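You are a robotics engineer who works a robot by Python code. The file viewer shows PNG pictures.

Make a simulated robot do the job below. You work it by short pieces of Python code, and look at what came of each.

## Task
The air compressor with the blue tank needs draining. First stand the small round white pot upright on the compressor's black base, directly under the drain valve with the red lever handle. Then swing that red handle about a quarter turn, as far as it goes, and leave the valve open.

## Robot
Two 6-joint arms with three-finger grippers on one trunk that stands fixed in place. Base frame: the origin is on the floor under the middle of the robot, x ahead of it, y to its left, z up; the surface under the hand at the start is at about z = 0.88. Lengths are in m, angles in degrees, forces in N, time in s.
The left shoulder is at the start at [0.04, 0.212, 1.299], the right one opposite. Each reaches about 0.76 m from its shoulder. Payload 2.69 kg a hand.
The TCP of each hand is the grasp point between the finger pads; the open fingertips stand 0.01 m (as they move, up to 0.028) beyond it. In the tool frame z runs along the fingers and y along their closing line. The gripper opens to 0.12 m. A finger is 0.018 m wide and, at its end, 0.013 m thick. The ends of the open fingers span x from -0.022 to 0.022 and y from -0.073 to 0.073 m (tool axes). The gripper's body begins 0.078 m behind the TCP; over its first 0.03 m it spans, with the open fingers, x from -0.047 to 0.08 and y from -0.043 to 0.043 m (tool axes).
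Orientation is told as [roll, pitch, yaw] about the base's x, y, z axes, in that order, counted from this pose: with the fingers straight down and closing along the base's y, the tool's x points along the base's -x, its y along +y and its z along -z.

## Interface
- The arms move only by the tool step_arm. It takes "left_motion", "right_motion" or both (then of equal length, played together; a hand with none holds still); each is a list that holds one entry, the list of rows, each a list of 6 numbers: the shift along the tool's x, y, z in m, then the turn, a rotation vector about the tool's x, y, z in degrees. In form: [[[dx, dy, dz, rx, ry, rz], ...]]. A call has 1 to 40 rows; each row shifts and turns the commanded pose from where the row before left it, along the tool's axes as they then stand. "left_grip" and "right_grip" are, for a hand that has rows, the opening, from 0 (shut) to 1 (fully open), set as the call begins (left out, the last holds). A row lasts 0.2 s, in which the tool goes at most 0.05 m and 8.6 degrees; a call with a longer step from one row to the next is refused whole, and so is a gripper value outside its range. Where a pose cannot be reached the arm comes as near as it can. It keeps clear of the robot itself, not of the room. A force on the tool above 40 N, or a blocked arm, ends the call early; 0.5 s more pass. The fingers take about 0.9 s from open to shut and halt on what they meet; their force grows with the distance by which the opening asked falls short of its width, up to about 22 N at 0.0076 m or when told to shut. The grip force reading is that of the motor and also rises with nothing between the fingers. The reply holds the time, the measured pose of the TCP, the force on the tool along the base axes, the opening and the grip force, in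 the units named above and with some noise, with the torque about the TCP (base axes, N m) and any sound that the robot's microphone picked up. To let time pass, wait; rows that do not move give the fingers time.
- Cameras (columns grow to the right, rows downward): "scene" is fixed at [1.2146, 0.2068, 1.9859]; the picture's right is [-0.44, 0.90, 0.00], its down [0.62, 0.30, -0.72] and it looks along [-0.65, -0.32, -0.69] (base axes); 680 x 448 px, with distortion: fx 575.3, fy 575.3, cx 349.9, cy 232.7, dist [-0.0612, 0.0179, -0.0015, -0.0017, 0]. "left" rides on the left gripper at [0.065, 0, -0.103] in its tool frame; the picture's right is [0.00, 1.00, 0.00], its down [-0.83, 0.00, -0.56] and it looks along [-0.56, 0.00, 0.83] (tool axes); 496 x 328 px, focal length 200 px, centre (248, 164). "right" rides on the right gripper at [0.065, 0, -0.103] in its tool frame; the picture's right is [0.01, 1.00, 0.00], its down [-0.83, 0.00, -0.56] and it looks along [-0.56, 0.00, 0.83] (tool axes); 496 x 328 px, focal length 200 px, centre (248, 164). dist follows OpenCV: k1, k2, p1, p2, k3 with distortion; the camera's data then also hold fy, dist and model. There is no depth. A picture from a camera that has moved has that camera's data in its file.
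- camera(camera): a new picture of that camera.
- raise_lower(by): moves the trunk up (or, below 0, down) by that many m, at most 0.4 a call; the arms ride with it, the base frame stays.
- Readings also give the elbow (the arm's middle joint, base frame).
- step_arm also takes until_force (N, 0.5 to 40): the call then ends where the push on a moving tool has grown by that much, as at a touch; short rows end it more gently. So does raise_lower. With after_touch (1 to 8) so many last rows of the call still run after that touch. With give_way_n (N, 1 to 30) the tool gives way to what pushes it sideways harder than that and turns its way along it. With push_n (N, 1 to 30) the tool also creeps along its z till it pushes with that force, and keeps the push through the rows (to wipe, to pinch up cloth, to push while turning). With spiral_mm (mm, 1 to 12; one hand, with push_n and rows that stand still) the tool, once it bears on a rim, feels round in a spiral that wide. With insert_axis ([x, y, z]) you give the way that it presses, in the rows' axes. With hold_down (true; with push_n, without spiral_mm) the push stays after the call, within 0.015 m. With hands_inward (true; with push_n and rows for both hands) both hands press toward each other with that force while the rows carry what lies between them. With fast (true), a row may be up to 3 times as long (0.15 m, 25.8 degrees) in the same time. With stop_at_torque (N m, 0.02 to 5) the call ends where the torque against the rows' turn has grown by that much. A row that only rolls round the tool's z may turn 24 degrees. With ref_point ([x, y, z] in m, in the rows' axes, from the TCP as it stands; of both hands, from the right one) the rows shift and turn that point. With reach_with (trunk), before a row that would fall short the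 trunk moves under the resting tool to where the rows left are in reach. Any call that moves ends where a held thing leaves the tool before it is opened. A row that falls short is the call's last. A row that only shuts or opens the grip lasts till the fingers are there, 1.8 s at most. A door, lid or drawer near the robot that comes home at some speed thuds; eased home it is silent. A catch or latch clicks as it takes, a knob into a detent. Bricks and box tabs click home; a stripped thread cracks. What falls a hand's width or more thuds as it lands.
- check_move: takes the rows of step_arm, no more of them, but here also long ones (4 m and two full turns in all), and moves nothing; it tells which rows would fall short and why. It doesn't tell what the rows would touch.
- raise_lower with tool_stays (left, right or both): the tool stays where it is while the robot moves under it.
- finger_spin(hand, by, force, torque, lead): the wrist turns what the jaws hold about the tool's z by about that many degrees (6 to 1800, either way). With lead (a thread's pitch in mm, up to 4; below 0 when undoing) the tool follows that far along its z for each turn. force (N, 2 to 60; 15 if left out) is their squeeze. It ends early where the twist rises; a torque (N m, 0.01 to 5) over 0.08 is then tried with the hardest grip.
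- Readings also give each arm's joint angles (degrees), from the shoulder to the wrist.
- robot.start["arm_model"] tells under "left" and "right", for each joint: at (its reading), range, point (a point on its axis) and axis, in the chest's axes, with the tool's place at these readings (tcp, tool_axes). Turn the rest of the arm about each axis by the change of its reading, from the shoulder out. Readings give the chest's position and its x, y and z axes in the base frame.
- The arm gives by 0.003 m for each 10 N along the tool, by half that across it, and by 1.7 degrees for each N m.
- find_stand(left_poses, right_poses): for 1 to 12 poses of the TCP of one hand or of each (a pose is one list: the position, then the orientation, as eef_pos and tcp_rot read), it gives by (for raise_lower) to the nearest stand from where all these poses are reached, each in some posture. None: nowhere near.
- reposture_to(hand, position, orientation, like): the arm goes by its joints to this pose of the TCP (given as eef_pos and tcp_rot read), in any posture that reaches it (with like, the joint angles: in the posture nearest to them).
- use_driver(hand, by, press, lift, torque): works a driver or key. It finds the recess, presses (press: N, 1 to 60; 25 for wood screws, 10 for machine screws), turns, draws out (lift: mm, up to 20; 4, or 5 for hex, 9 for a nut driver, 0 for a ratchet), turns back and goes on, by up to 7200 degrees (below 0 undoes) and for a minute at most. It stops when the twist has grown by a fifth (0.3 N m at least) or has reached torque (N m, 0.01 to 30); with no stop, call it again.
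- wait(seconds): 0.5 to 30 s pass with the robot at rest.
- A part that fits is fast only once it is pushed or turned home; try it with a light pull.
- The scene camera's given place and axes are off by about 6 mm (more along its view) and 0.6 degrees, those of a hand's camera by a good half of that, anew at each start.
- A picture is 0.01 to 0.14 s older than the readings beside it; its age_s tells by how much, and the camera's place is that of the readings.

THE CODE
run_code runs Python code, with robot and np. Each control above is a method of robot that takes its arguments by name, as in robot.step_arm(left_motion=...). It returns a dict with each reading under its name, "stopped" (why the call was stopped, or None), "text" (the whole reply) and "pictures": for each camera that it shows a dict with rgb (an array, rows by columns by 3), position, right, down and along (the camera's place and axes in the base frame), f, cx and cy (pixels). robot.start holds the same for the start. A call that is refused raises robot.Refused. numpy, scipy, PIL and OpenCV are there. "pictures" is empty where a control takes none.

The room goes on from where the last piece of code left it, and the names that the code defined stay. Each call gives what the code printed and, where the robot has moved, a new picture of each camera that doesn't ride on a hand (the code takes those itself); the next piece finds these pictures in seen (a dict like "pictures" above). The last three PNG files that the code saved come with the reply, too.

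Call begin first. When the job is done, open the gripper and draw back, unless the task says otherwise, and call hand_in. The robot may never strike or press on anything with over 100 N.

Request:
begin()

```text
The code runs in /workdir/runs/start0.
time_s: 0.0
left_eef_pos: [0.5501, 0.213, 1.0672]
left_tcp_rot: [0.0, -0.1, -0.1]
left_force: [-0.8, 0.0, -0.1]
left_ft_torque: [0.07, -0.01, -0.01]
left_grip_width: 0.1201
left_grasp_force: 0.0
left_joint angles: [68.1, 0.0, 0.0, 46.1, 0.0, -114.2, -0.1]
left_elbow: [0.3251, 0.2113, 1.216]
right_eef_pos: [0.3646, -0.4135, 1.2704]
right_tcp_rot: [0.0, 0.0, -0.1]
right_force: [0.0, -0.6, 0.0]
right_ft_torque: [-0.02, 0.01, 0.0]
right_grip_width: 0.12
right_grasp_force: 0.1
right_joint angles: [-14.9, 143.2, 0.0, 86.4, 143.8, -78.1, -2.3]
right_elbow: [0.1285, -0.3863, 1.5189]
trunk travel left (down, up): [-0.425, 0.072]
chest position: [0.0007, -0.0, 1.2985]
chest axes: [[1.0, 0.0, -0.0002], [0.0, 1.0, 0.0001], [0.0002, -0.0001, 1.0]]
at 0 s; pictures: scene
```

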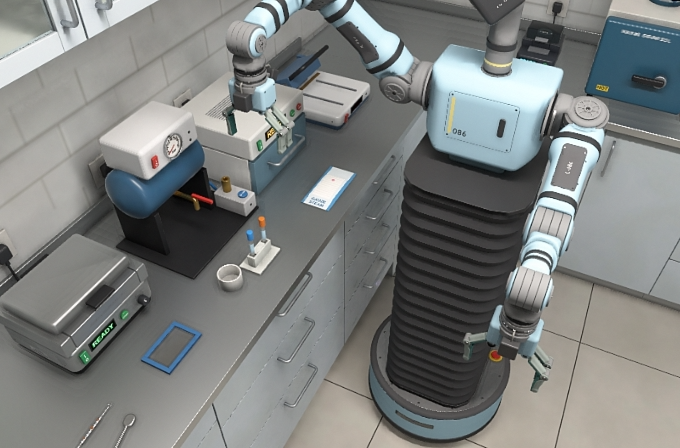

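```python
from PIL import Image
import cv2
print({k:(v if k!='pictures' else list(v)) for k,v in robot.start.items()})
def save(p,name,scale=2,crop=None):
    im=Image.fromarray(p['rgb'])
    if crop: im=im.crop(crop)
    im=im.resize((int(im.width*scale),int(im.height*scale)),Image.LANCZOS); im.save(name)
s=robot.camera(camera='scene')['pictures']['scene']
print({k:v for k,v in s.items() if k!='rgb'})
save(s,'scene_crop.png',4,(80,80,330,320))
r=robot.camera(camera='right')['pictures']['right']
print({k:v for k,v in r.items() if k!='rgb'})
save(r,'right.png',2)
l=robot.camera(camera='left')['pictures']['left']
save(l,'left.png',2)
```

```text
{'stopped': None, 'text': 'time_s: 0.0\nleft_eef_pos: [0.5501, 0.213, 1.0672]\nleft_tcp_rot: [0.0, -0.1, -0.1]\nleft_force: [-0.8, 0.0, -0.1]\nleft_ft_torque: [0.07, -0.01, -0.01]\nleft_grip_width: 0.1201\nleft_grasp_force: 0.0\nleft_joint angles: [68.1, 0.0, 0.0, 46.1, 0.0, -114.2, -0.1]\nleft_elbow: [0.3251, 0.2113, 1.216]\nright_eef_pos: [0.3646, -0.4135, 1.2704]\nright_tcp_rot: [0.0, 0.0, -0.1]\nright_force: [0.0, -0.6, 0.0]\nright_ft_torque: [-0.02, 0.01, 0.0]\nright_grip_width: 0.12\nright_grasp_force: 0.1\nright_joint angles: [-14.9, 143.2, 0.0, 86.4, 143.8, -78.1, -2.3]\nright_elbow: [0.1285, -0.3863, 1.5189]\ntrunk travel left (down, up): [-0.425, 0.072]\nchest position: [0.0007, -0.0, 1.2985]\nchest axes: [[1.0, 0.0, -0.0002], [0.0, 1.0, 0.0001], [0.0002, -0.0001, 1.0]]', 'time_s': 0.0, 'left_eef_pos': [0.5501, 0.213, 1.0672], 'left_tcp_rot': [0.0, -0.1, -0.1], 'left_force': [-0.8, 0.0, -0.1], 'left_ft_torque': [0.07, -0.01, -0.01], 'left_grip_width': 0.1201, 'left_grasp_force': 0.0, 'left_joint angles': [68.1, 0.0, 0.0, 46.1, 0.0, -114.2, -0.1], 'left_elbow': [0.3251, 0.2113, 1.216], 'right_eef_pos': [0.3646, -0.4135, 1.2704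], 'right_tcp_rot': [0.0, 0.0, -0.1], 'right_force': [0.0, -0.6, 0.0], 'right_ft_torque': [-0.02, 0.01, 0.0], 'right_grip_width': 0.12, 'right_grasp_force': 0.1, 'right_joint angles': [-14.9, 143.2, 0.0, 86.4, 143.8, -78.1, -2.3], 'right_elbow': [0.1285, -0.3863, 1.5189], 'trunk travel left (down, up)': [-0.425, 0.072], 'chest position': [0.0007, -0.0, 1.2985], 'chest axes': [[1.0, 0.0, -0.0002], [0.0, 1.0, 0.0001], [0.0002, -0.0001, 1.0]], 'pictures': ['scene', 'right', 'left'], 'arm_model': {'left': {'at': [68.1, -0.01, 0.0, 46.07, -0.04, -114.16, -0.06], 'range': [[-66.0, 170.0], [-23.0, 147.0], [0.0, 0.0], [2.0, 144.0], [-164.0, 164.0], [-115.0, 115.0], [-172.0, 172.0]], 'point': [[0.0397, 0.1475, 0.0001], [0.0397, 0.2122, 0.0001], [0.1213, 0.2122, -0.0327], [0.3221, 0.2121, -0.0835], [0.4031, 0.2121, -0.0775], [0.5513, 0.2121, -0.011], [0.5513, 0.2121, -0.066]], 'axis': [[0.0, -1.0, 0.0001], [0.3729, 0.0001, 0.9279], [0.0, 0.0, 0.0], [-0.0002, -1.0, 0.0002], [-0.9123, 0.0001, -0.4095], [0.0001, -1.0, -0.0004], [-0.0003, -0.0004, 1.0]], 'slides': [False, False, False, False, False, False, False], 'tcp': [0.5514, 0.2122, -0.2314], 'tool_axes': [[-1.0, 0.0009, -0.0003], [0.0009, 1.0, 0.0004], [0.0003, 0.0004, -1.0]]}, 'right': {'at': [-14.86, 143.25, 0.0, 86.35, 143.77, -78.05, -2.26], 'range': [[-66.0, 170.0], [-23.0, 147.0], [0.0, 0.0], [2.0, 144.0], [-164.0, 164.0], [-115.0, 115.0], [-172.0, 172.0]], 'point': [[0.0397, -0.1472, 0.0001], [0.0397, -0.2119, 0.0001], [0.0578, -0.2645, 0.0682], [0.1267, -0.3873, 0.2201], [0.2054, -0.4068, 0.2262], [0.3642, -0.4129, 0.1926], [0.3643, -0.4129, 0.1376]], 'axis': [[0.0, -1.0, 0.0001], [-0.9666, 0.0, 0.2563], [0.0, 0.0, 0.0], [0.1533, 0.8013, 0.5783], [0.9777, -0.0381, -0.2065], [-0.0389, -0.9992, 0.0001], [0.0005, -0.0001, -1.0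]], 'slides': [False, False, False, False, False, False, False], 'tcp': [0.3644, -0.413, -0.0278], 'tool_axes': [[-1.0, -0.0005, -0.0005], [-0.0005, 1.0, -0.0001], [0.0005, -0.0001, -1.0]]}}}
{'position': array([1.2146, 0.2068, 1.9859]), 'right': array([-0.4382,  0.8989,  0.    ]), 'down': array([ 0.6226,  0.3036, -0.7213]), 'along': array([-0.6483, -0.3161, -0.6927]), 'f': 575.3, 'cx': 349.9, 'cy': 232.7, 'fy': 575.3, 'dist': array([-0.0612,  0.0179, -0.0015, -0.0017,  0.    ]), 'model': 'radial', 'age_s': 0.038}
{'position': array([ 0.3007, -0.4139,  1.3743]), 'right': array([-0.0037,  1.    ,  0.0013]), 'down': array([0.831 , 0.0024, 0.5564]), 'along': array([ 0.5564,  0.0032, -0.831 ]), 'f': 199.8, 'cx': 248.0, 'cy': 164.0, 'age_s': 0.021}
at 0 s; pictures: scene_crop.png, right.png, left.png
```

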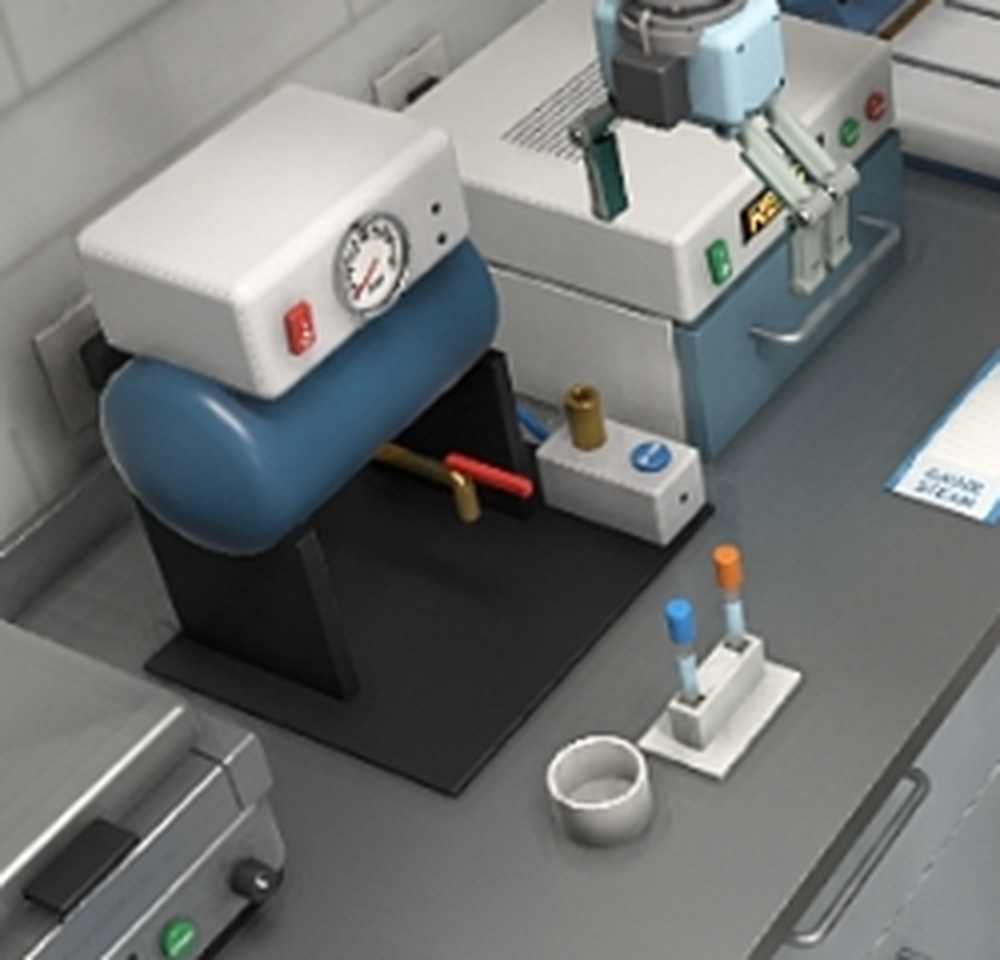

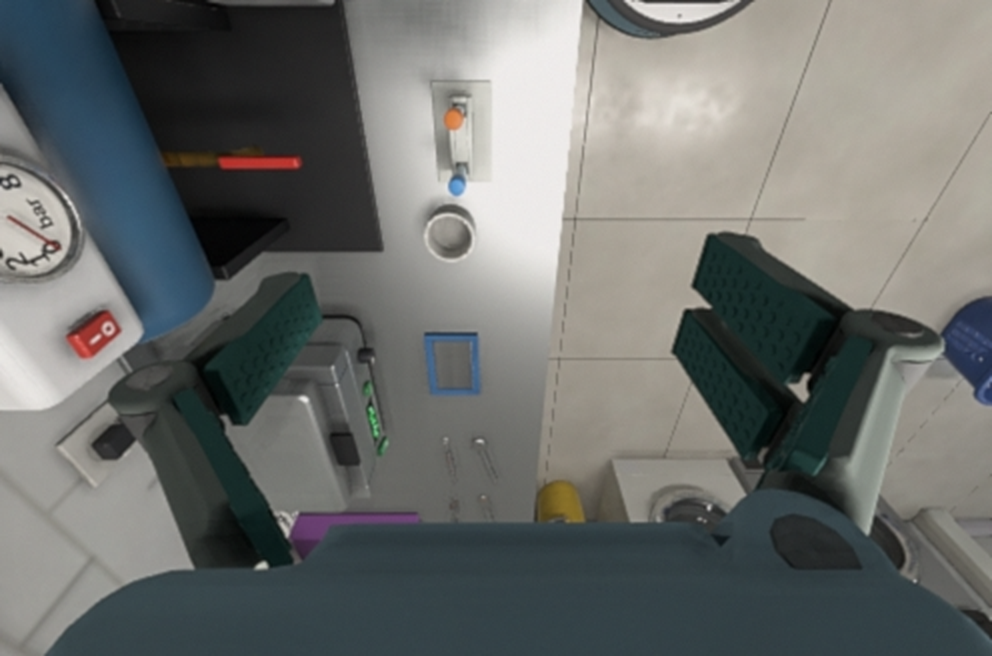

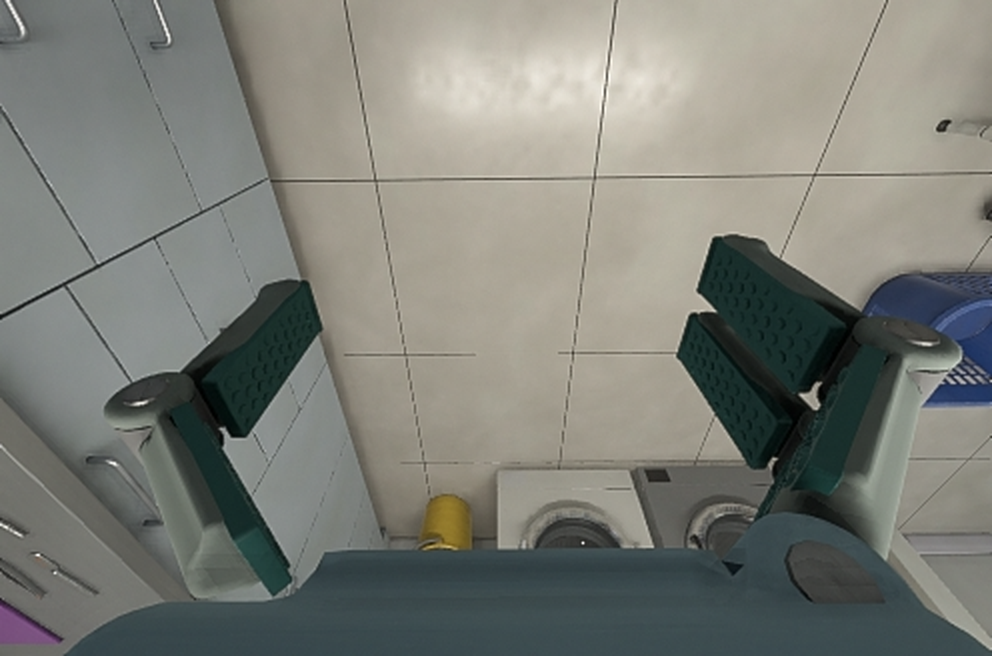

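```python
from scipy.spatial.transform import Rotation as Rot
def ray(p,u,v):
    if 'dist' in p:
        K=np.array([[p['f'],0,p['cx']],[0,p.get('fy',p['f']),p['cy']],[0,0,1]])
        x,y=cv2.undistortPoints(np.array([[[u,v]]],float),K,np.array(p['dist'],float))[0,0]
    else: x,y=(u-p['cx'])/p['f'],(v-p['cy'])/p['f']
    d=np.array(p['along'])+x*np.array(p['right'])+y*np.array(p['down'])
    return np.array(p['position'],float),d/np.linalg.norm(d)
def onz(p,u,v,z):
    o,d=ray(p,u,v); return o+d*(z-o[2])/d[2]
def tri(*obs):
    A=np.zeros((3,3));b=np.zeros(3);rs=[ray(*o) for o in obs]
    for o,d in rs:
        M=np.eye(3)-np.outer(d,d);A+=M;b+=M@o
    X=np.linalg.solve(A,b)
    return X.round(4),[round(float(np.linalg.norm(np.cross(X-o,d))),4) for o,d in rs]
def proj(p,X):
    d=np.array(X)-np.array(p['position']); z=d@p['along']; x=d@p['right']/z; y=d@p['down']/z
    if 'dist' in p:
        k1,k2,p1,p2,k3=p['dist'];r2=x*x+y*y;f=1+k1*r2+k2*r2*r2
        x,y=x*f+2*p1*x*y+p2*(r2+2*x*x),y*f+p1*(r2+2*y*y)+2*p2*x*y
    return np.array([p['cx']+p['f']*x,p['cy']+p['f']*y])
s0,r0=s,r
S=lambda u,v:(s0,80+u/4-.375,80+v/4-.375)
R=lambda u,v:(r0,u/2-.25,v/2-.25)
print('pot rim',tri(S(598,772),R(450,233)))
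print('handle tip',tri(S(528,489),R(300,162)))
print('handle root',tri(S(449,461),R(219,162)))
print('orange',tri(S(727,553),R(453,119)))
print('blue',tri(S(679,608),R(457,186)))
print('base corner',tri(S(455,793),R(383,250)))
print('rack corner',tri(S(722,775),R(491,181)))
print('leg top corner',tri(S(310,532),R(222,278)))
print('leg bot corner',tri(S(352,697),R(289,224)))
print('frame corner',tri((s0,201,333),R(479,333)))
save(r0,'r.png',6,(60,0,260,150))
```

```text
pot rim (array([ 0.4756, -0.4772,  0.919 ]), [0.0107, 0.0107])
handle tip (array([ 0.3733, -0.5832,  1.0297]), [0.0102, 0.0102])
handle root (array([ 0.3726, -0.6494,  1.0275]), [0.0084, 0.0084])
orange (array([ 0.3448, -0.4563,  1.0072]), [0.0086, 0.0086])
blue (array([ 0.3989, -0.4566,  1.0047]), [0.0091, 0.0091])
base corner (array([ 0.5104, -0.5699,  0.8863]), [0.0104, 0.0104])
rack corner (array([ 0.4219, -0.4264,  0.8901]), [0.0083, 0.0083])
leg top corner (array([ 0.4739, -0.6791,  1.0361]), [0.0071, 0.0071])
leg bot corner (array([ 0.4746, -0.6822,  0.888 ]), [0.0102, 0.0102])
frame corner (array([ 0.6418, -0.4476,  0.8871]), [0.0111, 0.0111])
at 0 s; pictures: r.png
```

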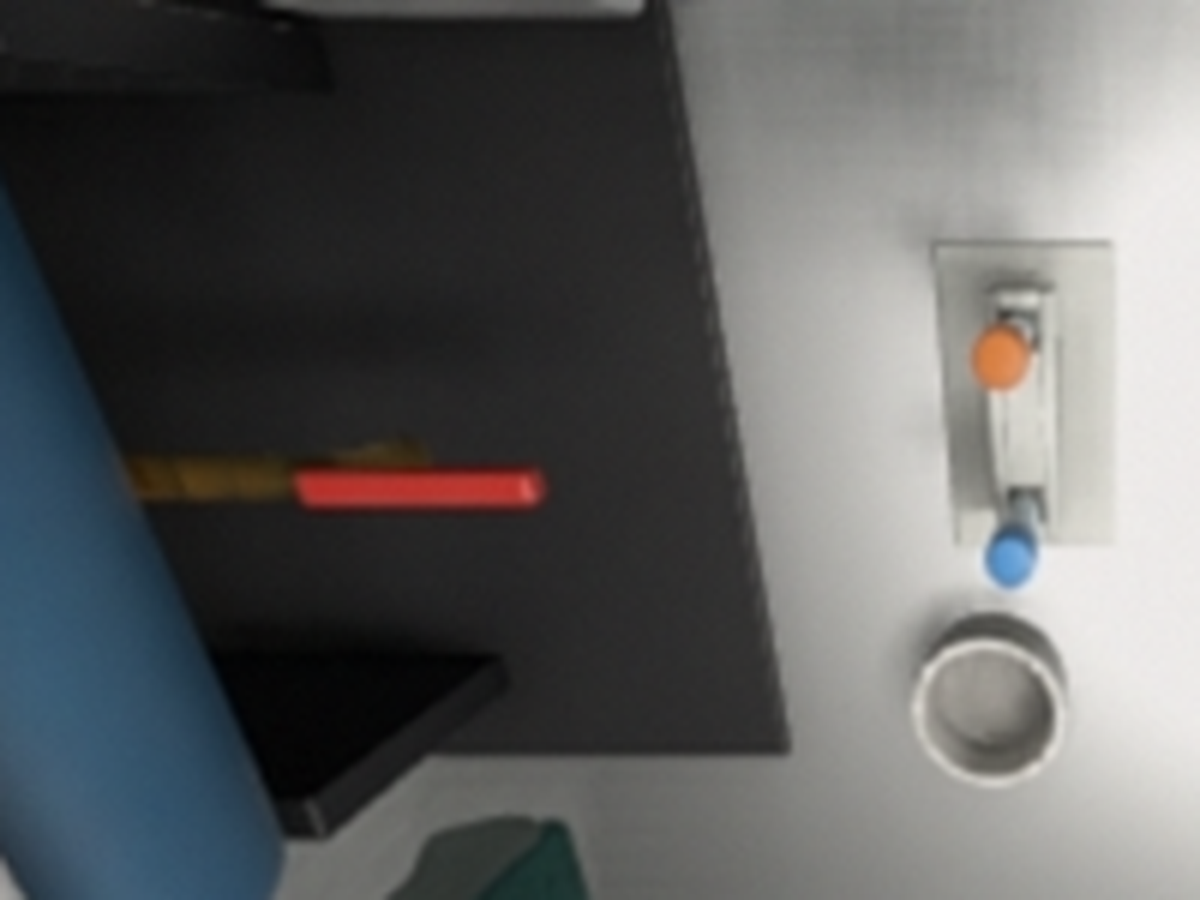

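```python
R0=np.diag([-1.,1,-1])
def rpy2R(rpy): return Rot.from_euler('xyz',rpy,degrees=True).as_matrix()@R0
def R2rpy(M): return Rot.from_matrix(M@R0.T).as_euler('xyz',degrees=True)
state={'last':robot.start}
cmd={'p':np.array(robot.start['right_eef_pos']),'R':rpy2R(robot.start['right_tcp_rot'])}
def show(o):
    print('t',o['time_s'],'pos',o['right_eef_pos'],'rot',o['right_tcp_rot'],'F',o['right_force'],'T',o['right_ft_torque'],'w',o['right_grip_width'],'gf',o['right_grasp_force'],'q',o['right_joint angles'],'elb',o['right_elbow'],'stop',o['stopped'])
    extra=[l for l in o['text'].split('\n') if not l.startswith(('time_s','left_','right_','trunk travel','chest'))]
    if extra: print(extra)
def rows_to(wps,p0=None,Rs=None,ds=0.03,da=6):
    p=cmd['p'].copy() if p0 is None else np.array(p0); M=cmd['R'].copy() if Rs is None else Rs
    rows=[]
    for (p1,M1) in wps:
        p1=np.array(p1,float); M1=M if M1 is None else M1
        rv=Rot.from_matrix(M.T@M1).as_rotvec(degrees=True)
        n=int(max(1,np.ceil(np.linalg.norm(p1-p)/ds),np.ceil(np.linalg.norm(rv)/da)))
        d=(p1-p)/n
        for i in range(n):
            rows.append([float(x) for x in np.r_[M.T@d,rv/n]])
            M=M@Rot.from_rotvec(rv/n,degrees=True).as_matrix()
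        p=p1
    return rows,p,M
def sync(o):
    cmd['p']=np.array(o['right_eef_pos']);cmd['R']=rpy2R(o['right_tcp_rot'])
def go(wps,ds=0.03,da=6,grip=None,hold=1,**kw):
    rows,p,M=rows_to(wps,ds=ds,da=da)
    rows+= [[0]*6]*hold
    if grip is not None: kw['right_grip']=grip
    for i in range(0,len(rows),40):
        o=robot.step_arm(right_motion=[rows[i:i+40]],**kw)
        if o['stopped']: break
    state['last']=o
    if o['stopped']: sync(o)
    else: cmd['p'],cmd['R']=p,M
    show(o); return o
def chk(wps,ds=0.03,da=6):
    rows,p,M=rows_to(wps,ds=ds,da=da)
    o=robot.check_move(right_motion=[rows]); print(o['text']); return o
views=[]
def snap(name=None,scale=2):
    o=robot.camera(camera='right'); p=o['pictures']['right']
    src=o if 'right_eef_pos' in o else state['last']
    p['tp']=np.array(src['right_eef_pos']);p['tR']=rpy2R(src['right_tcp_rot'])
    views.append(p)
    if name: save(p,name,scale)
    print('view',len(views)-1,p['position'])
    return p
snap()
print(robot.camera(camera='right').keys())
chk([((0.45,-0.42,1.18),rpy2R([0,0,0])),((0.40,-0.42,1.18),rpy2R([0,0,-90]))])
chk([((0.40,-0.42,1.2),rpy2R([0,0,90]))])
```

```text
view 0 [ 0.3007 -0.4139  1.3743]
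dict_keys(['stopped', 'text', 'taken', 'pictures'])
right hand would fall short: row 4, 5 (row 4: joint 2 at its end (1 is at the shoulder); short by 0.013 m and 0.0 degrees; another posture of the arm reaches the last pose; with reach_with the robot looks for a place from which the rows are in reach)
every row is in reach
at 0 s; pictures: scene
```

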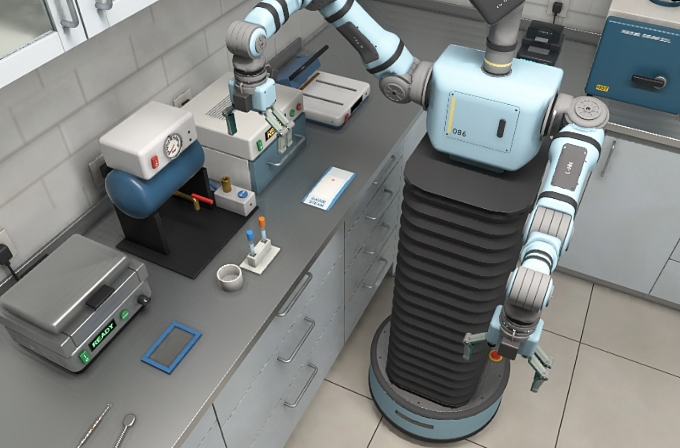

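```python
from scipy.optimize import least_squares
am=robot.start['arm_model']['right']
def fk(q,chest=(0.0007,0,1.2985)):
    T=np.eye(4);pts=[]
    for i in range(7):
        a=np.array(am['axis'][i]);pt=np.array(am['point'][i])
        pts.append((T@np.r_[pt,1])[:3]+chest)
        if np.linalg.norm(a)<.5: continue
        M=Rot.from_rotvec(a/np.linalg.norm(a)*(q[i]-am['at'][i]),degrees=True).as_matrix()
        Ti=np.eye(4);Ti[:3,:3]=M;Ti[:3,3]=pt-M@pt;T=T@Ti
    return (T@np.r_[am['tcp'],1])[:3]+chest, T[:3,:3]@np.array(am['tool_axes']).T, np.array(pts)
idx=[0,1,3,4,5,6];lo=np.array(am['range'])[idx,0];hi=np.array(am['range'])[idx,1]
def ik(p,M,q0,chest=(0.0007,0,1.2985)):
    def f(x):
        q=np.zeros(7);q[idx]=x;a,b,_=fk(q,chest)
        return np.r_[(a-p)*10,Rot.from_matrix(b@M.T).as_rotvec()]
    r=least_squares(f,np.clip(np.array(q0)[idx],lo+.01,hi-.01),bounds=(lo,hi),max_nfev=60);q=np.zeros(7);q[idx]=r.x
    return q,np.linalg.norm(r.fun)
def ikall(p,M,chest=(0.0007,0,1.2985),n=20):
    rng=np.random.default_rng(0);out=[]
    for k in range(n):
        q0=np.zeros(7);q0[idx]=rng.uniform(lo,hi);q,e=ik(np.array(p),M,q0,chest)
        if e<.01 and not any(np.abs(q-o).max()<3 for o in out): out.append(q)
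    return out
o=go([((0.42,-0.45,1.22),rpy2R([0,0,0]))]); snap('v1.png')
o=go([((0.30,-0.45,1.22),rpy2R([0,0,0]))]); snap('v2.png')
chk([((0.38,-0.45,1.22),rpy2R([0,0,-45])),((0.38,-0.45,1.22),rpy2R([0,0,-90]))])
```

```text
t 1.2 pos [0.4197, -0.4496, 1.2192] rot [0.1, 0.2, -0.1] F [-0.4, 0.2, 0.2] T [-0.01, -0.03, -0.01] w 0.12 gf 0.0 q [-33.1, 143.9, 0.0, 69.1, 149.2, -74.6, -12.6] elb [0.193, -0.3845, 1.4822] stop None
["right joints allow a turn about the tool's z of: [180.0, -160.0]"]
view 1 [ 0.3559 -0.4511  1.3225]
t 3.2 pos [0.3009, -0.4504, 1.22] rot [0.1, 0.0, 0.0] F [-0.5, 0.5, 0.3] T [0.02, -0.06, 0.0] w 0.12 gf 0.0 q [3.0, 118.3, 0.0, 102.1, 118.3, -87.2, 10.6] elb [0.0588, -0.471, 1.4375] stop None
["right joints allow a turn about the tool's z of: [160.0, -180.0]"]
view 2 [ 0.2345 -0.4495  1.3239]
every row is in reach
at 3 s; pictures: scene, v1.png, v2.png
```

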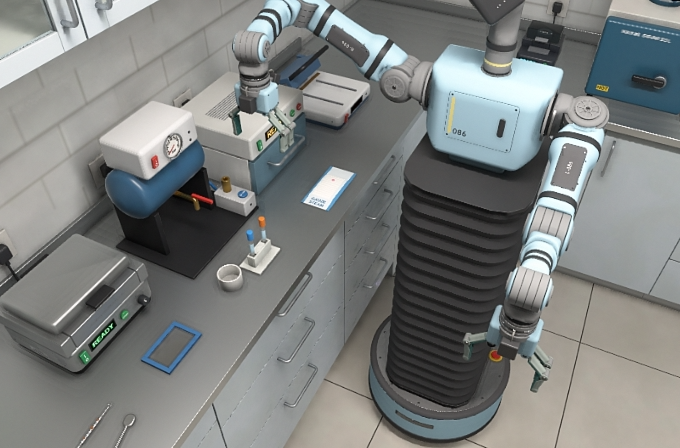

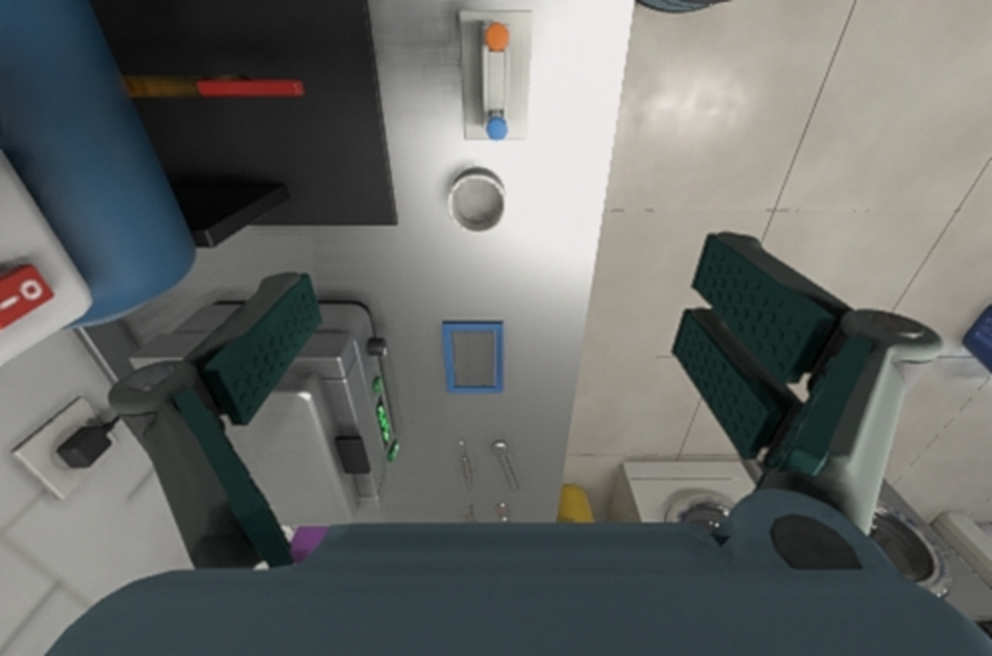

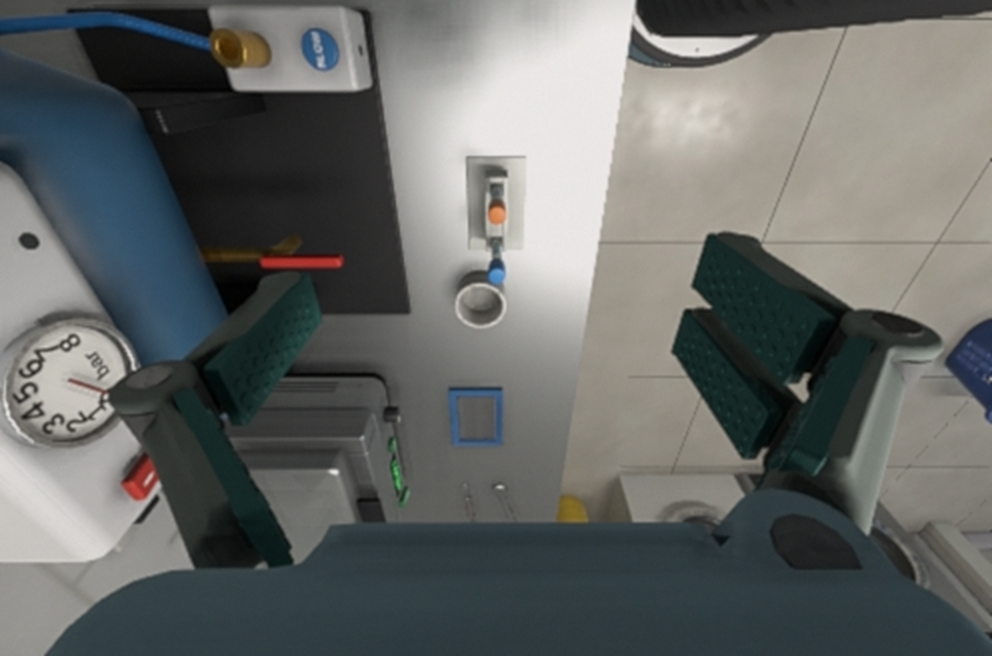

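```python
o=go([((0.38,-0.45,1.22),rpy2R([0,0,-45]))]); snap()
o=go([((0.38,-0.45,1.20),rpy2R([0,0,-90]))]); snap('v4.png')
o=go([((0.38,-0.42,1.09),rpy2R([0,0,-90]))]); snap('v5.png')
```

```text
t 5.3 pos [0.3791, -0.4491, 1.2194] rot [-0.2, 0.2, -44.7] F [0.8, -0.4, -0.2] T [0.02, -0.04, 0.02] w 0.12 gf 0.0 q [-22.3, 137.5, 0.0, 82.2, 139.3, -73.9, 39.4] elb [0.15, -0.4119, 1.4876] stop None
["right joints allow a turn about the tool's z of: [130.0, -210.0]"]
view 3 [ 0.3344 -0.4059  1.3242]
t 8.3 pos [0.3793, -0.4497, 1.1998] rot [0.1, 0.3, -89.6] F [0.3, -0.1, -0.1] T [0.01, -0.04, 0.0] w 0.12 gf 0.1 q [-23.4, 136.0, 0.0, 84.7, 137.7, -70.4, 85.6] elb [0.1502, -0.4145, 1.4785] stop None
["right joints allow a turn about the tool's z of: [80.0, -250.0]"]
view 4 [ 0.3781 -0.3859  1.3033]
t 9.8 pos [0.3793, -0.4201, 1.0907] rot [0.1, 0.2, -89.6] F [-0.4, -0.2, 0.2] T [0.0, -0.01, -0.01] w 0.12 gf 0.1 q [-35.6, 134.9, 0.0, 96.4, 131.5, -49.8, 95.3] elb [0.1842, -0.4211, 1.4519] stop None
["right joints allow a turn about the tool's z of: [70.0, -260.0]"]
view 5 [ 0.3791 -0.3552  1.1943]
at 10 s; pictures: scene, v4.png, v5.png
```

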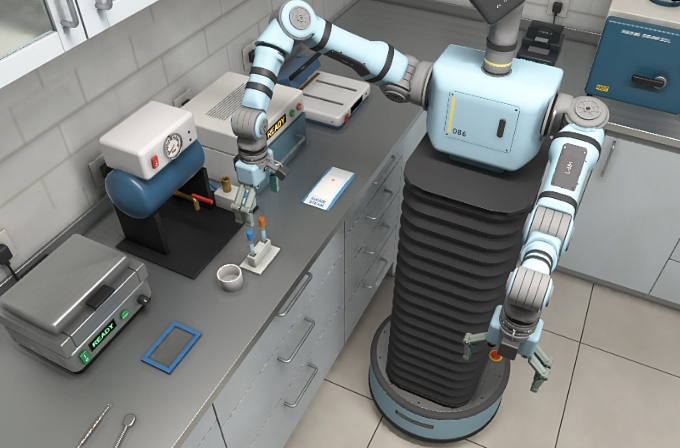

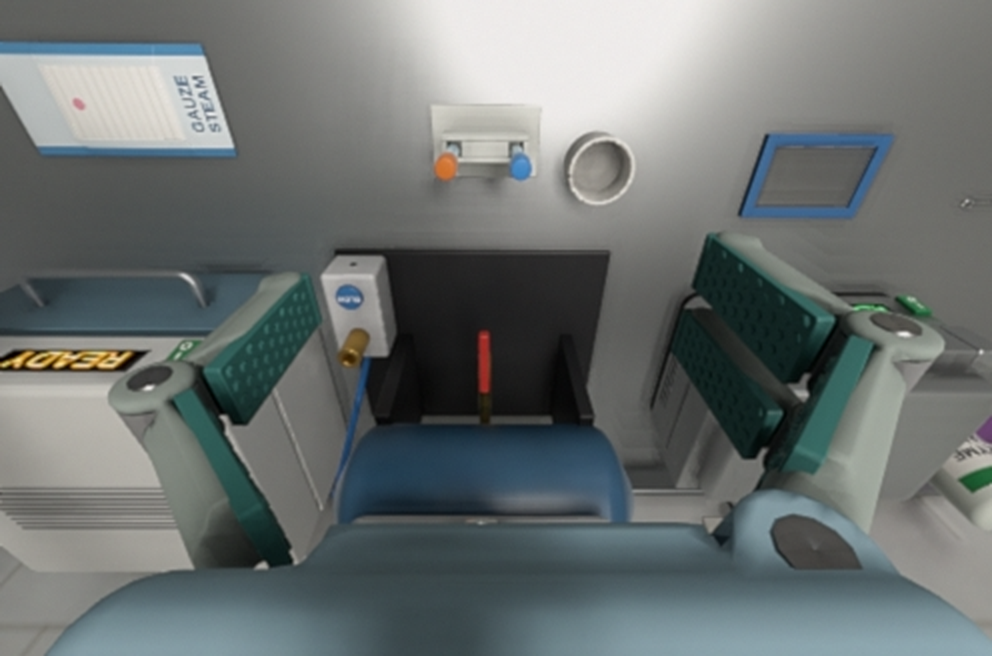

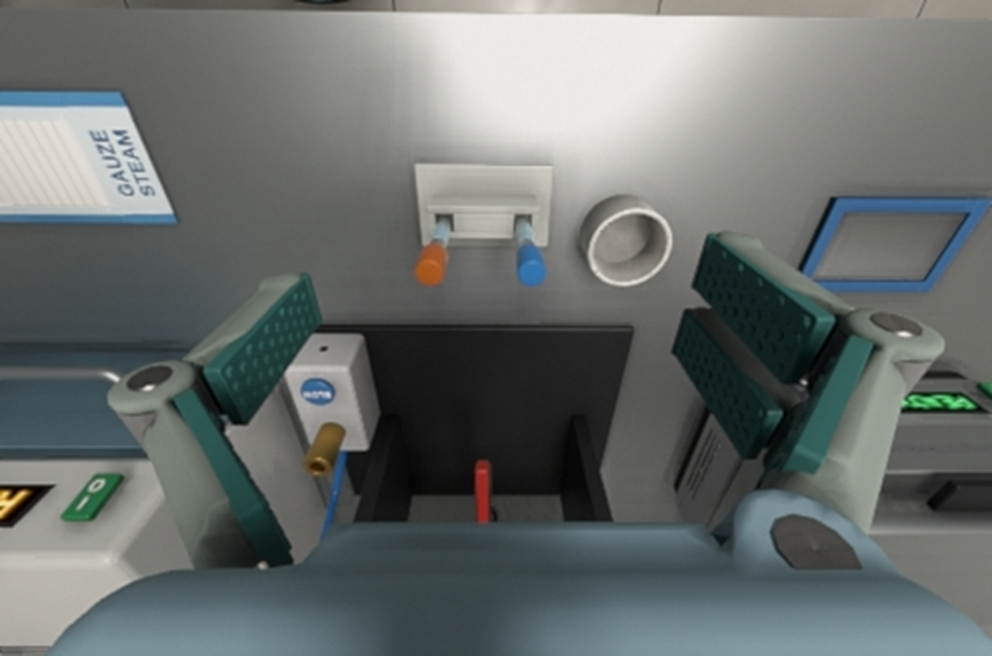

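```python
def tool(az,el,up=False):
    # fingers point to azimuth az (deg, base), el deg below horizontal; closing line horizontal; camera below (up=False) or on top
    a,e=np.radians([az,el]); z=np.array([np.cos(a)*np.cos(e),np.sin(a)*np.cos(e),-np.sin(e)])
    x=np.array([np.cos(a)*np.sin(e),np.sin(a)*np.sin(e),np.cos(e)])
    if not up: x=-x
    return np.c_[x,np.cross(z,x),z]
print(R2rpy(tool(-90,90)))
w=[((0.42,-0.48,1.08),tool(-95,70))]
chk(w); o=go(w); snap('v6.png')
w=[((0.50,-0.54,1.08),tool(-130,75))]
chk(w)
```

```text
[  0.   0. -90.]
every row is in reach
t 11.3 pos [0.4197, -0.4796, 1.0816] rot [-0.2, -20.2, -94.8] F [-0.3, -0.1, 0.4] T [-0.03, 0.02, -0.01] w 0.12 gf 0.1 q [-48.5, 145.8, 0.0, 85.0, 121.7, -49.4, 109.3] elb [0.2351, -0.376, 1.4383] stop None
["right joints allow a turn about the tool's z of: [60.0, -280.0]"]
view 6 [ 0.4274 -0.3841  1.1555]
right hand would fall short: row 2, 3, 4, 5, 6 (row 2: joint 2 at its end (1 is at the shoulder); short by 0.016 m and 6.0 degrees; no clear posture reaches the last pose from here; it does with the tool turned by [3.0, -29.0, 5.0] degrees about the base axes; with reach_with the robot looks for a place from which the rows are in reach)
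at 11 s; pictures: scene, v6.png
```

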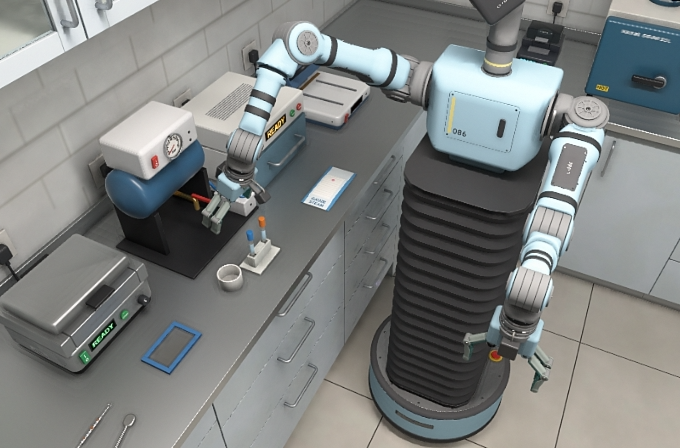

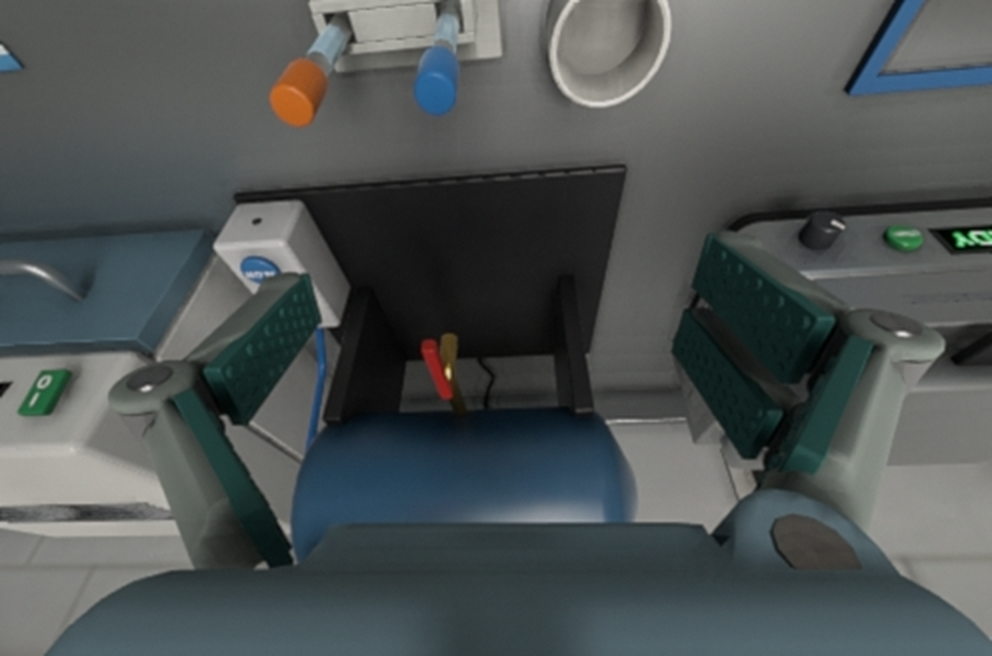

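```python
obs={
'basec':{0:(383,250),1:(398,224),2:(410,313),4:(609,253),5:(633,328),6:(626,168)},
'rack_pp':{0:(491,181),1:(528,139),2:(523,249),4:(542,107),5:(552,167)},
'rack_mp':{0:(491,81),1:(533,11),2:(526,156),4:(431,104),5:(415,164)},
'rack_mm':{0:(431,81),1:(460,10),2:(466,156),4:(433,177)},
'orange':{0:(453,120),1:(497,36),2:(497,215),4:(445,169),5:(429,273),6:(293,106)},
'blue':{0:(457,187),1:(497,129),2:(497,276),4:(521,170),5:(532,273),6:(435,96)},
'pot':{0:(449.5,237),1:(476,203),2:(480,305),4:(602,172),5:(630,247),6:(610,42)},
'frame_mm':{0:(425,333),1:(443,322),2:(448,388),4:(740,217),6:(848,94)},
'frame_mp':{0:(479,333),1:(503,322),2:(503,388),4:(768,135),5:(833,198)},
'frame_pm':{0:(430,394),1:(447,392),2:(452,444),4:(852,218),5:(931,292)},
'htip':{0:(300,162),1:(302,88),2:(342,262),4:(484,334),5:(483,465),6:(428,344)},
'hroot':{0:(219,162),1:(197,87),2:(261,262),4:(485,392),6:(446,397)},
'legbot':{0:(289,224),1:(289,197),4:(572,335),5:(583,415),6:(572,277)},
}
def corr(p,c):
    q=dict(p);M=np.c_[p['right'],p['down'],p['along']]
    M2=M@Rot.from_rotvec(c[:3]).as_matrix()
    q['right'],q['down'],q['along']=M2.T;q['position']=np.array(p['position'])+M@c[3:6];return q
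def ba(obs):
    names=list(obs)
    X0=np.array([tri(*[(views[i],u/2-.5,v/2-.5) for i,(u,v) in obs[n].items()])[0] for n in names])
    def f(x):
        c=x[:6];X=x[6:].reshape(-1,3);r=[]
        for n,P in zip(names,X):
            for i,(u,v) in obs[n].items(): r+=list((proj(corr(views[i],c),P)-(u/2-.5,v/2-.5))/0.6)
        return np.r_[r,c[:3]/np.radians(.5),c[3:]/.004]
    r=least_squares(f,np.r_[np.zeros(6),X0.ravel()],loss='soft_l1')
    print('c',np.degrees(r.x[:3]).round(2),r.x[3:6].round(4),'rms',np.sqrt(np.mean(r.fun[:-6]**2))*.6)
    for n,a,b in zip(names,X0,r.x[6:].reshape(-1,3)): print(n,a,b.round(4))
    return r.x[:6],dict(zip(names,r.x[6:].reshape(-1,3)))
C,PT=ba(obs)
def crop(p,box,name,sc=8,gam=1.0,rot=False):
    a=p['rgb'][box[1]:box[3],box[0]:box[2]].astype(float)/255
    im=Image.fromarray((a**gam*255).astype(np.uint8)).resize(((box[2]-box[0])*sc,(box[3]-box[1])*sc),Image.BICUBIC)
    if rot: im=im.rotate(180)
    im.save(name)
crop(views[6],(180,140,270,220),'a.png',10,.6)
crop(views[2],(90,100,190,150),'b.png',10,.6)
crop(views[3],(100,100,260,220),'c.png',6,.6)
```

```text
c [-0.27  0.06  0.66] [-0.0023 -0.0007 -0.0004] rms 0.49796025628770363
basec [ 0.5084 -0.5619  0.8797] [ 0.5072 -0.5623  0.8832]
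rack_pp [ 0.4206 -0.4188  0.8763] [ 0.4206 -0.4193  0.8814]
rack_mp [ 0.3176 -0.4188  0.8732] [ 0.3188 -0.4181  0.8776]
rack_mm [ 0.3167 -0.4817  0.8842] [ 0.3181 -0.4812  0.8837]
orange [ 0.3418 -0.4504  0.9952] [ 0.3417 -0.4503  0.996 ]
blue [ 0.3973 -0.45    0.9962] [ 0.397  -0.4505  0.9977]
pot [ 0.4789 -0.4699  0.9074] [ 0.4789 -0.4707  0.9089]
frame_mm [ 0.6406 -0.5201  0.8791] [ 0.6397 -0.5218  0.8834]
frame_mp [ 0.6415 -0.4394  0.8771] [ 0.6401 -0.4418  0.8821]
frame_pm [ 0.7665 -0.5218  0.8769] [ 0.7629 -0.5242  0.8827]
htip [ 0.3706 -0.5752  1.0245] [ 0.369  -0.5749  1.0253]
hroot [ 0.3698 -0.6396  1.027 ] [ 0.3678 -0.6389  1.0281]
legbot [ 0.4769 -0.6762  0.8799] [ 0.4744 -0.6731  0.8868]
at 11 s; pictures: a.png, b.png, c.png
```

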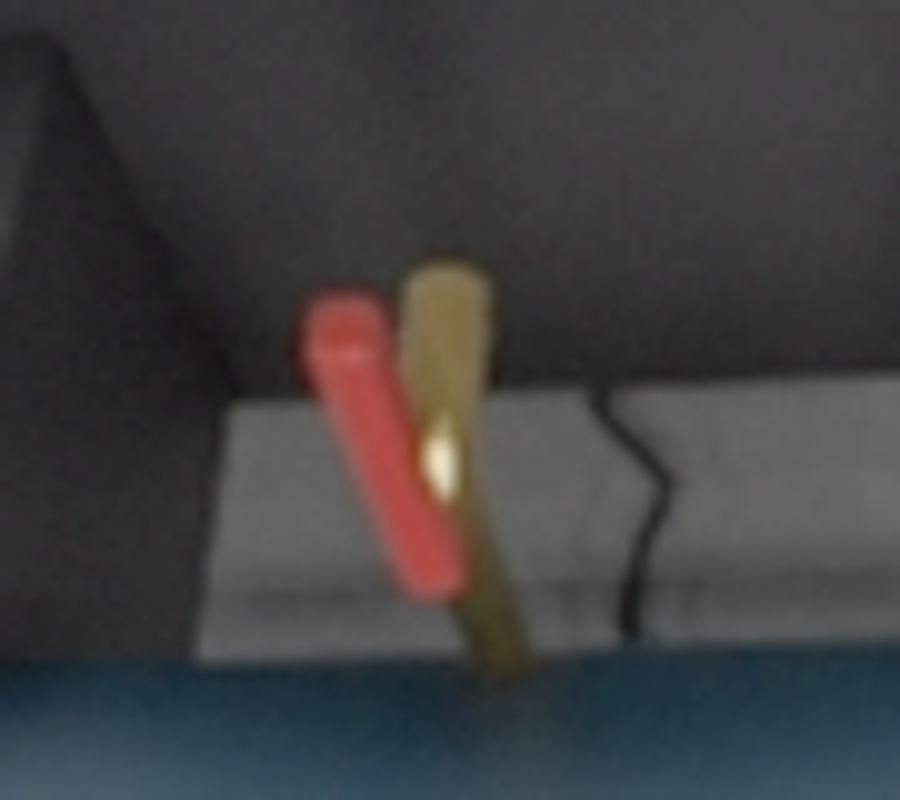

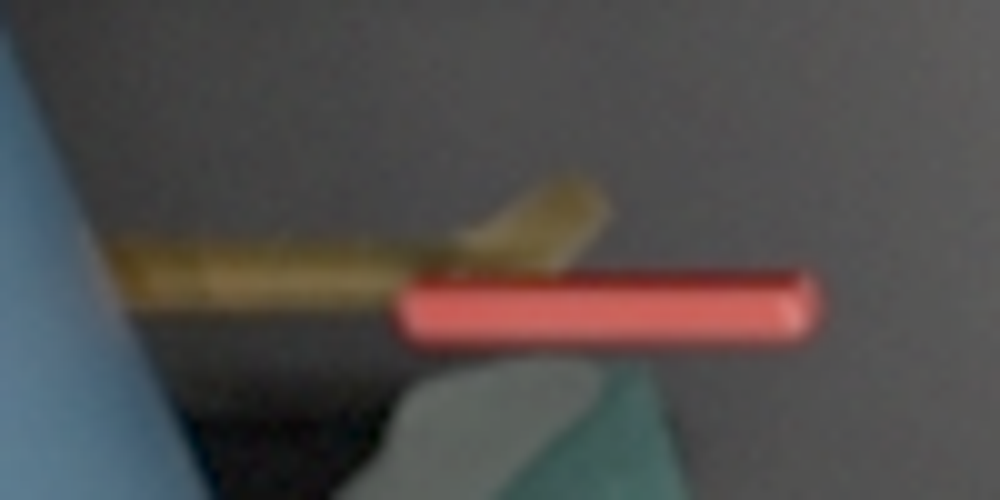

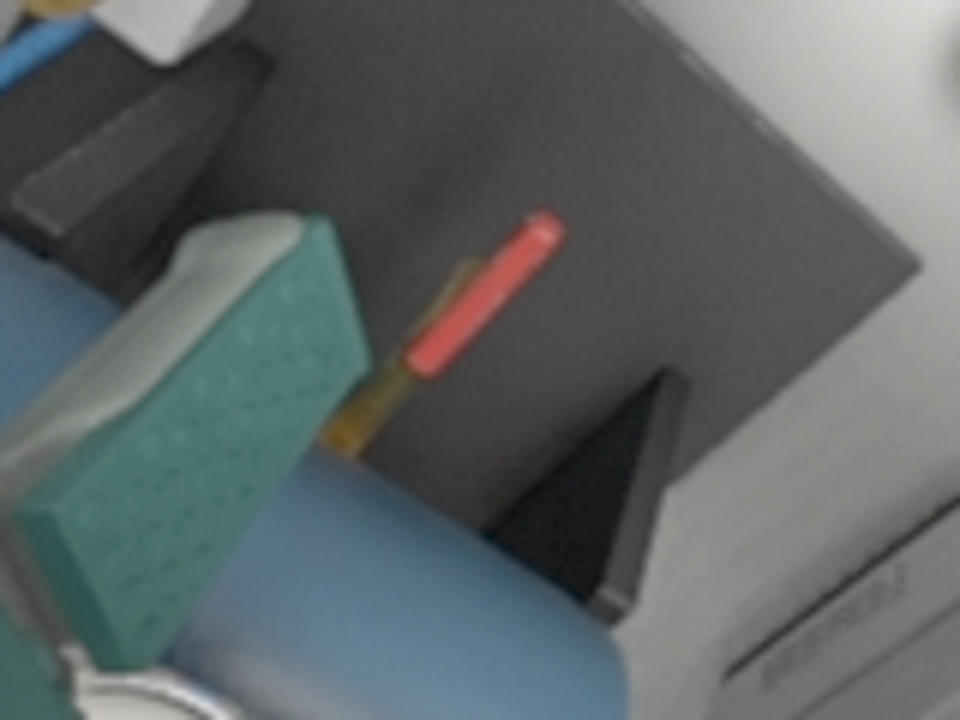

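```python
V=lambda i:corr(views[i],C)
print('spout',tri((V(6),224.2,168),(V(2),148,119.3)))
sobs={'basec':(455,793),'rack_pp':(722,775),'rack_mp':(801,673),'orange':(727,553),'blue':(679,608),'htip':(528,489),'hroot':(449,461),'legbot':(352,697)}
so={k:np.array(S(*v)[1:]) for k,v in sobs.items()}
so['frame_mm']=np.array((175.5,320));so['frame_mp']=np.array((202,332));so['frame_pm']=np.array((141,359.5))
def f(c): return np.r_[np.concatenate([proj(corr(s0,c),PT[k])-so[k] for k in so]),c[:3]/np.radians(.8),c[3:]/.008]
r=least_squares(f,np.zeros(6),loss='soft_l1');CS=r.x;print(np.degrees(CS[:3]),CS[3:],r.fun.round(1))
sc=corr(s0,CS)
print('spout',tri((V(6),224.2,168),(V(2),148,119.3),(sc,)+S(470,515)[1:]))
print('pot',tri((V(5),314.5,123),(V(4),300.5,85.5),(sc,)+S(598,772)[1:]))
crop(views[5],(275,85,350,155),'a.png',12,1)
crop(views[6],(265,0,345,65),'b.png',12,1)
crop(s0,(205,255,255,300),'c.png',18,1)
```

```text
spout (array([ 0.3682, -0.6292,  0.9816]), [0.0004, 0.0004])
[-0.35684678  0.6039983   0.37919328] [ 0.0021582   0.00053148 -0.00409115] [ 0.9 -0.5 -0.3 -0.3  0.4  0.8 -0.4  0.2 -0.3 -0.4  0.6  0.  -0.  -1.1
 -0.4  0.6 -0.5  0.3  0.5  0.6 -0.3 -0.1 -0.4  0.8  0.5  0.3  0.1 -0.5]
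spout (array([ 0.3685, -0.6308,  0.9808]), [0.0004, 0.0013, 0.0013])
pot (array([ 0.4773, -0.4693,  0.9155]), [0.0014, 0.0011, 0.0007])
at 11 s; pictures: a.png, b.png, c.png
```

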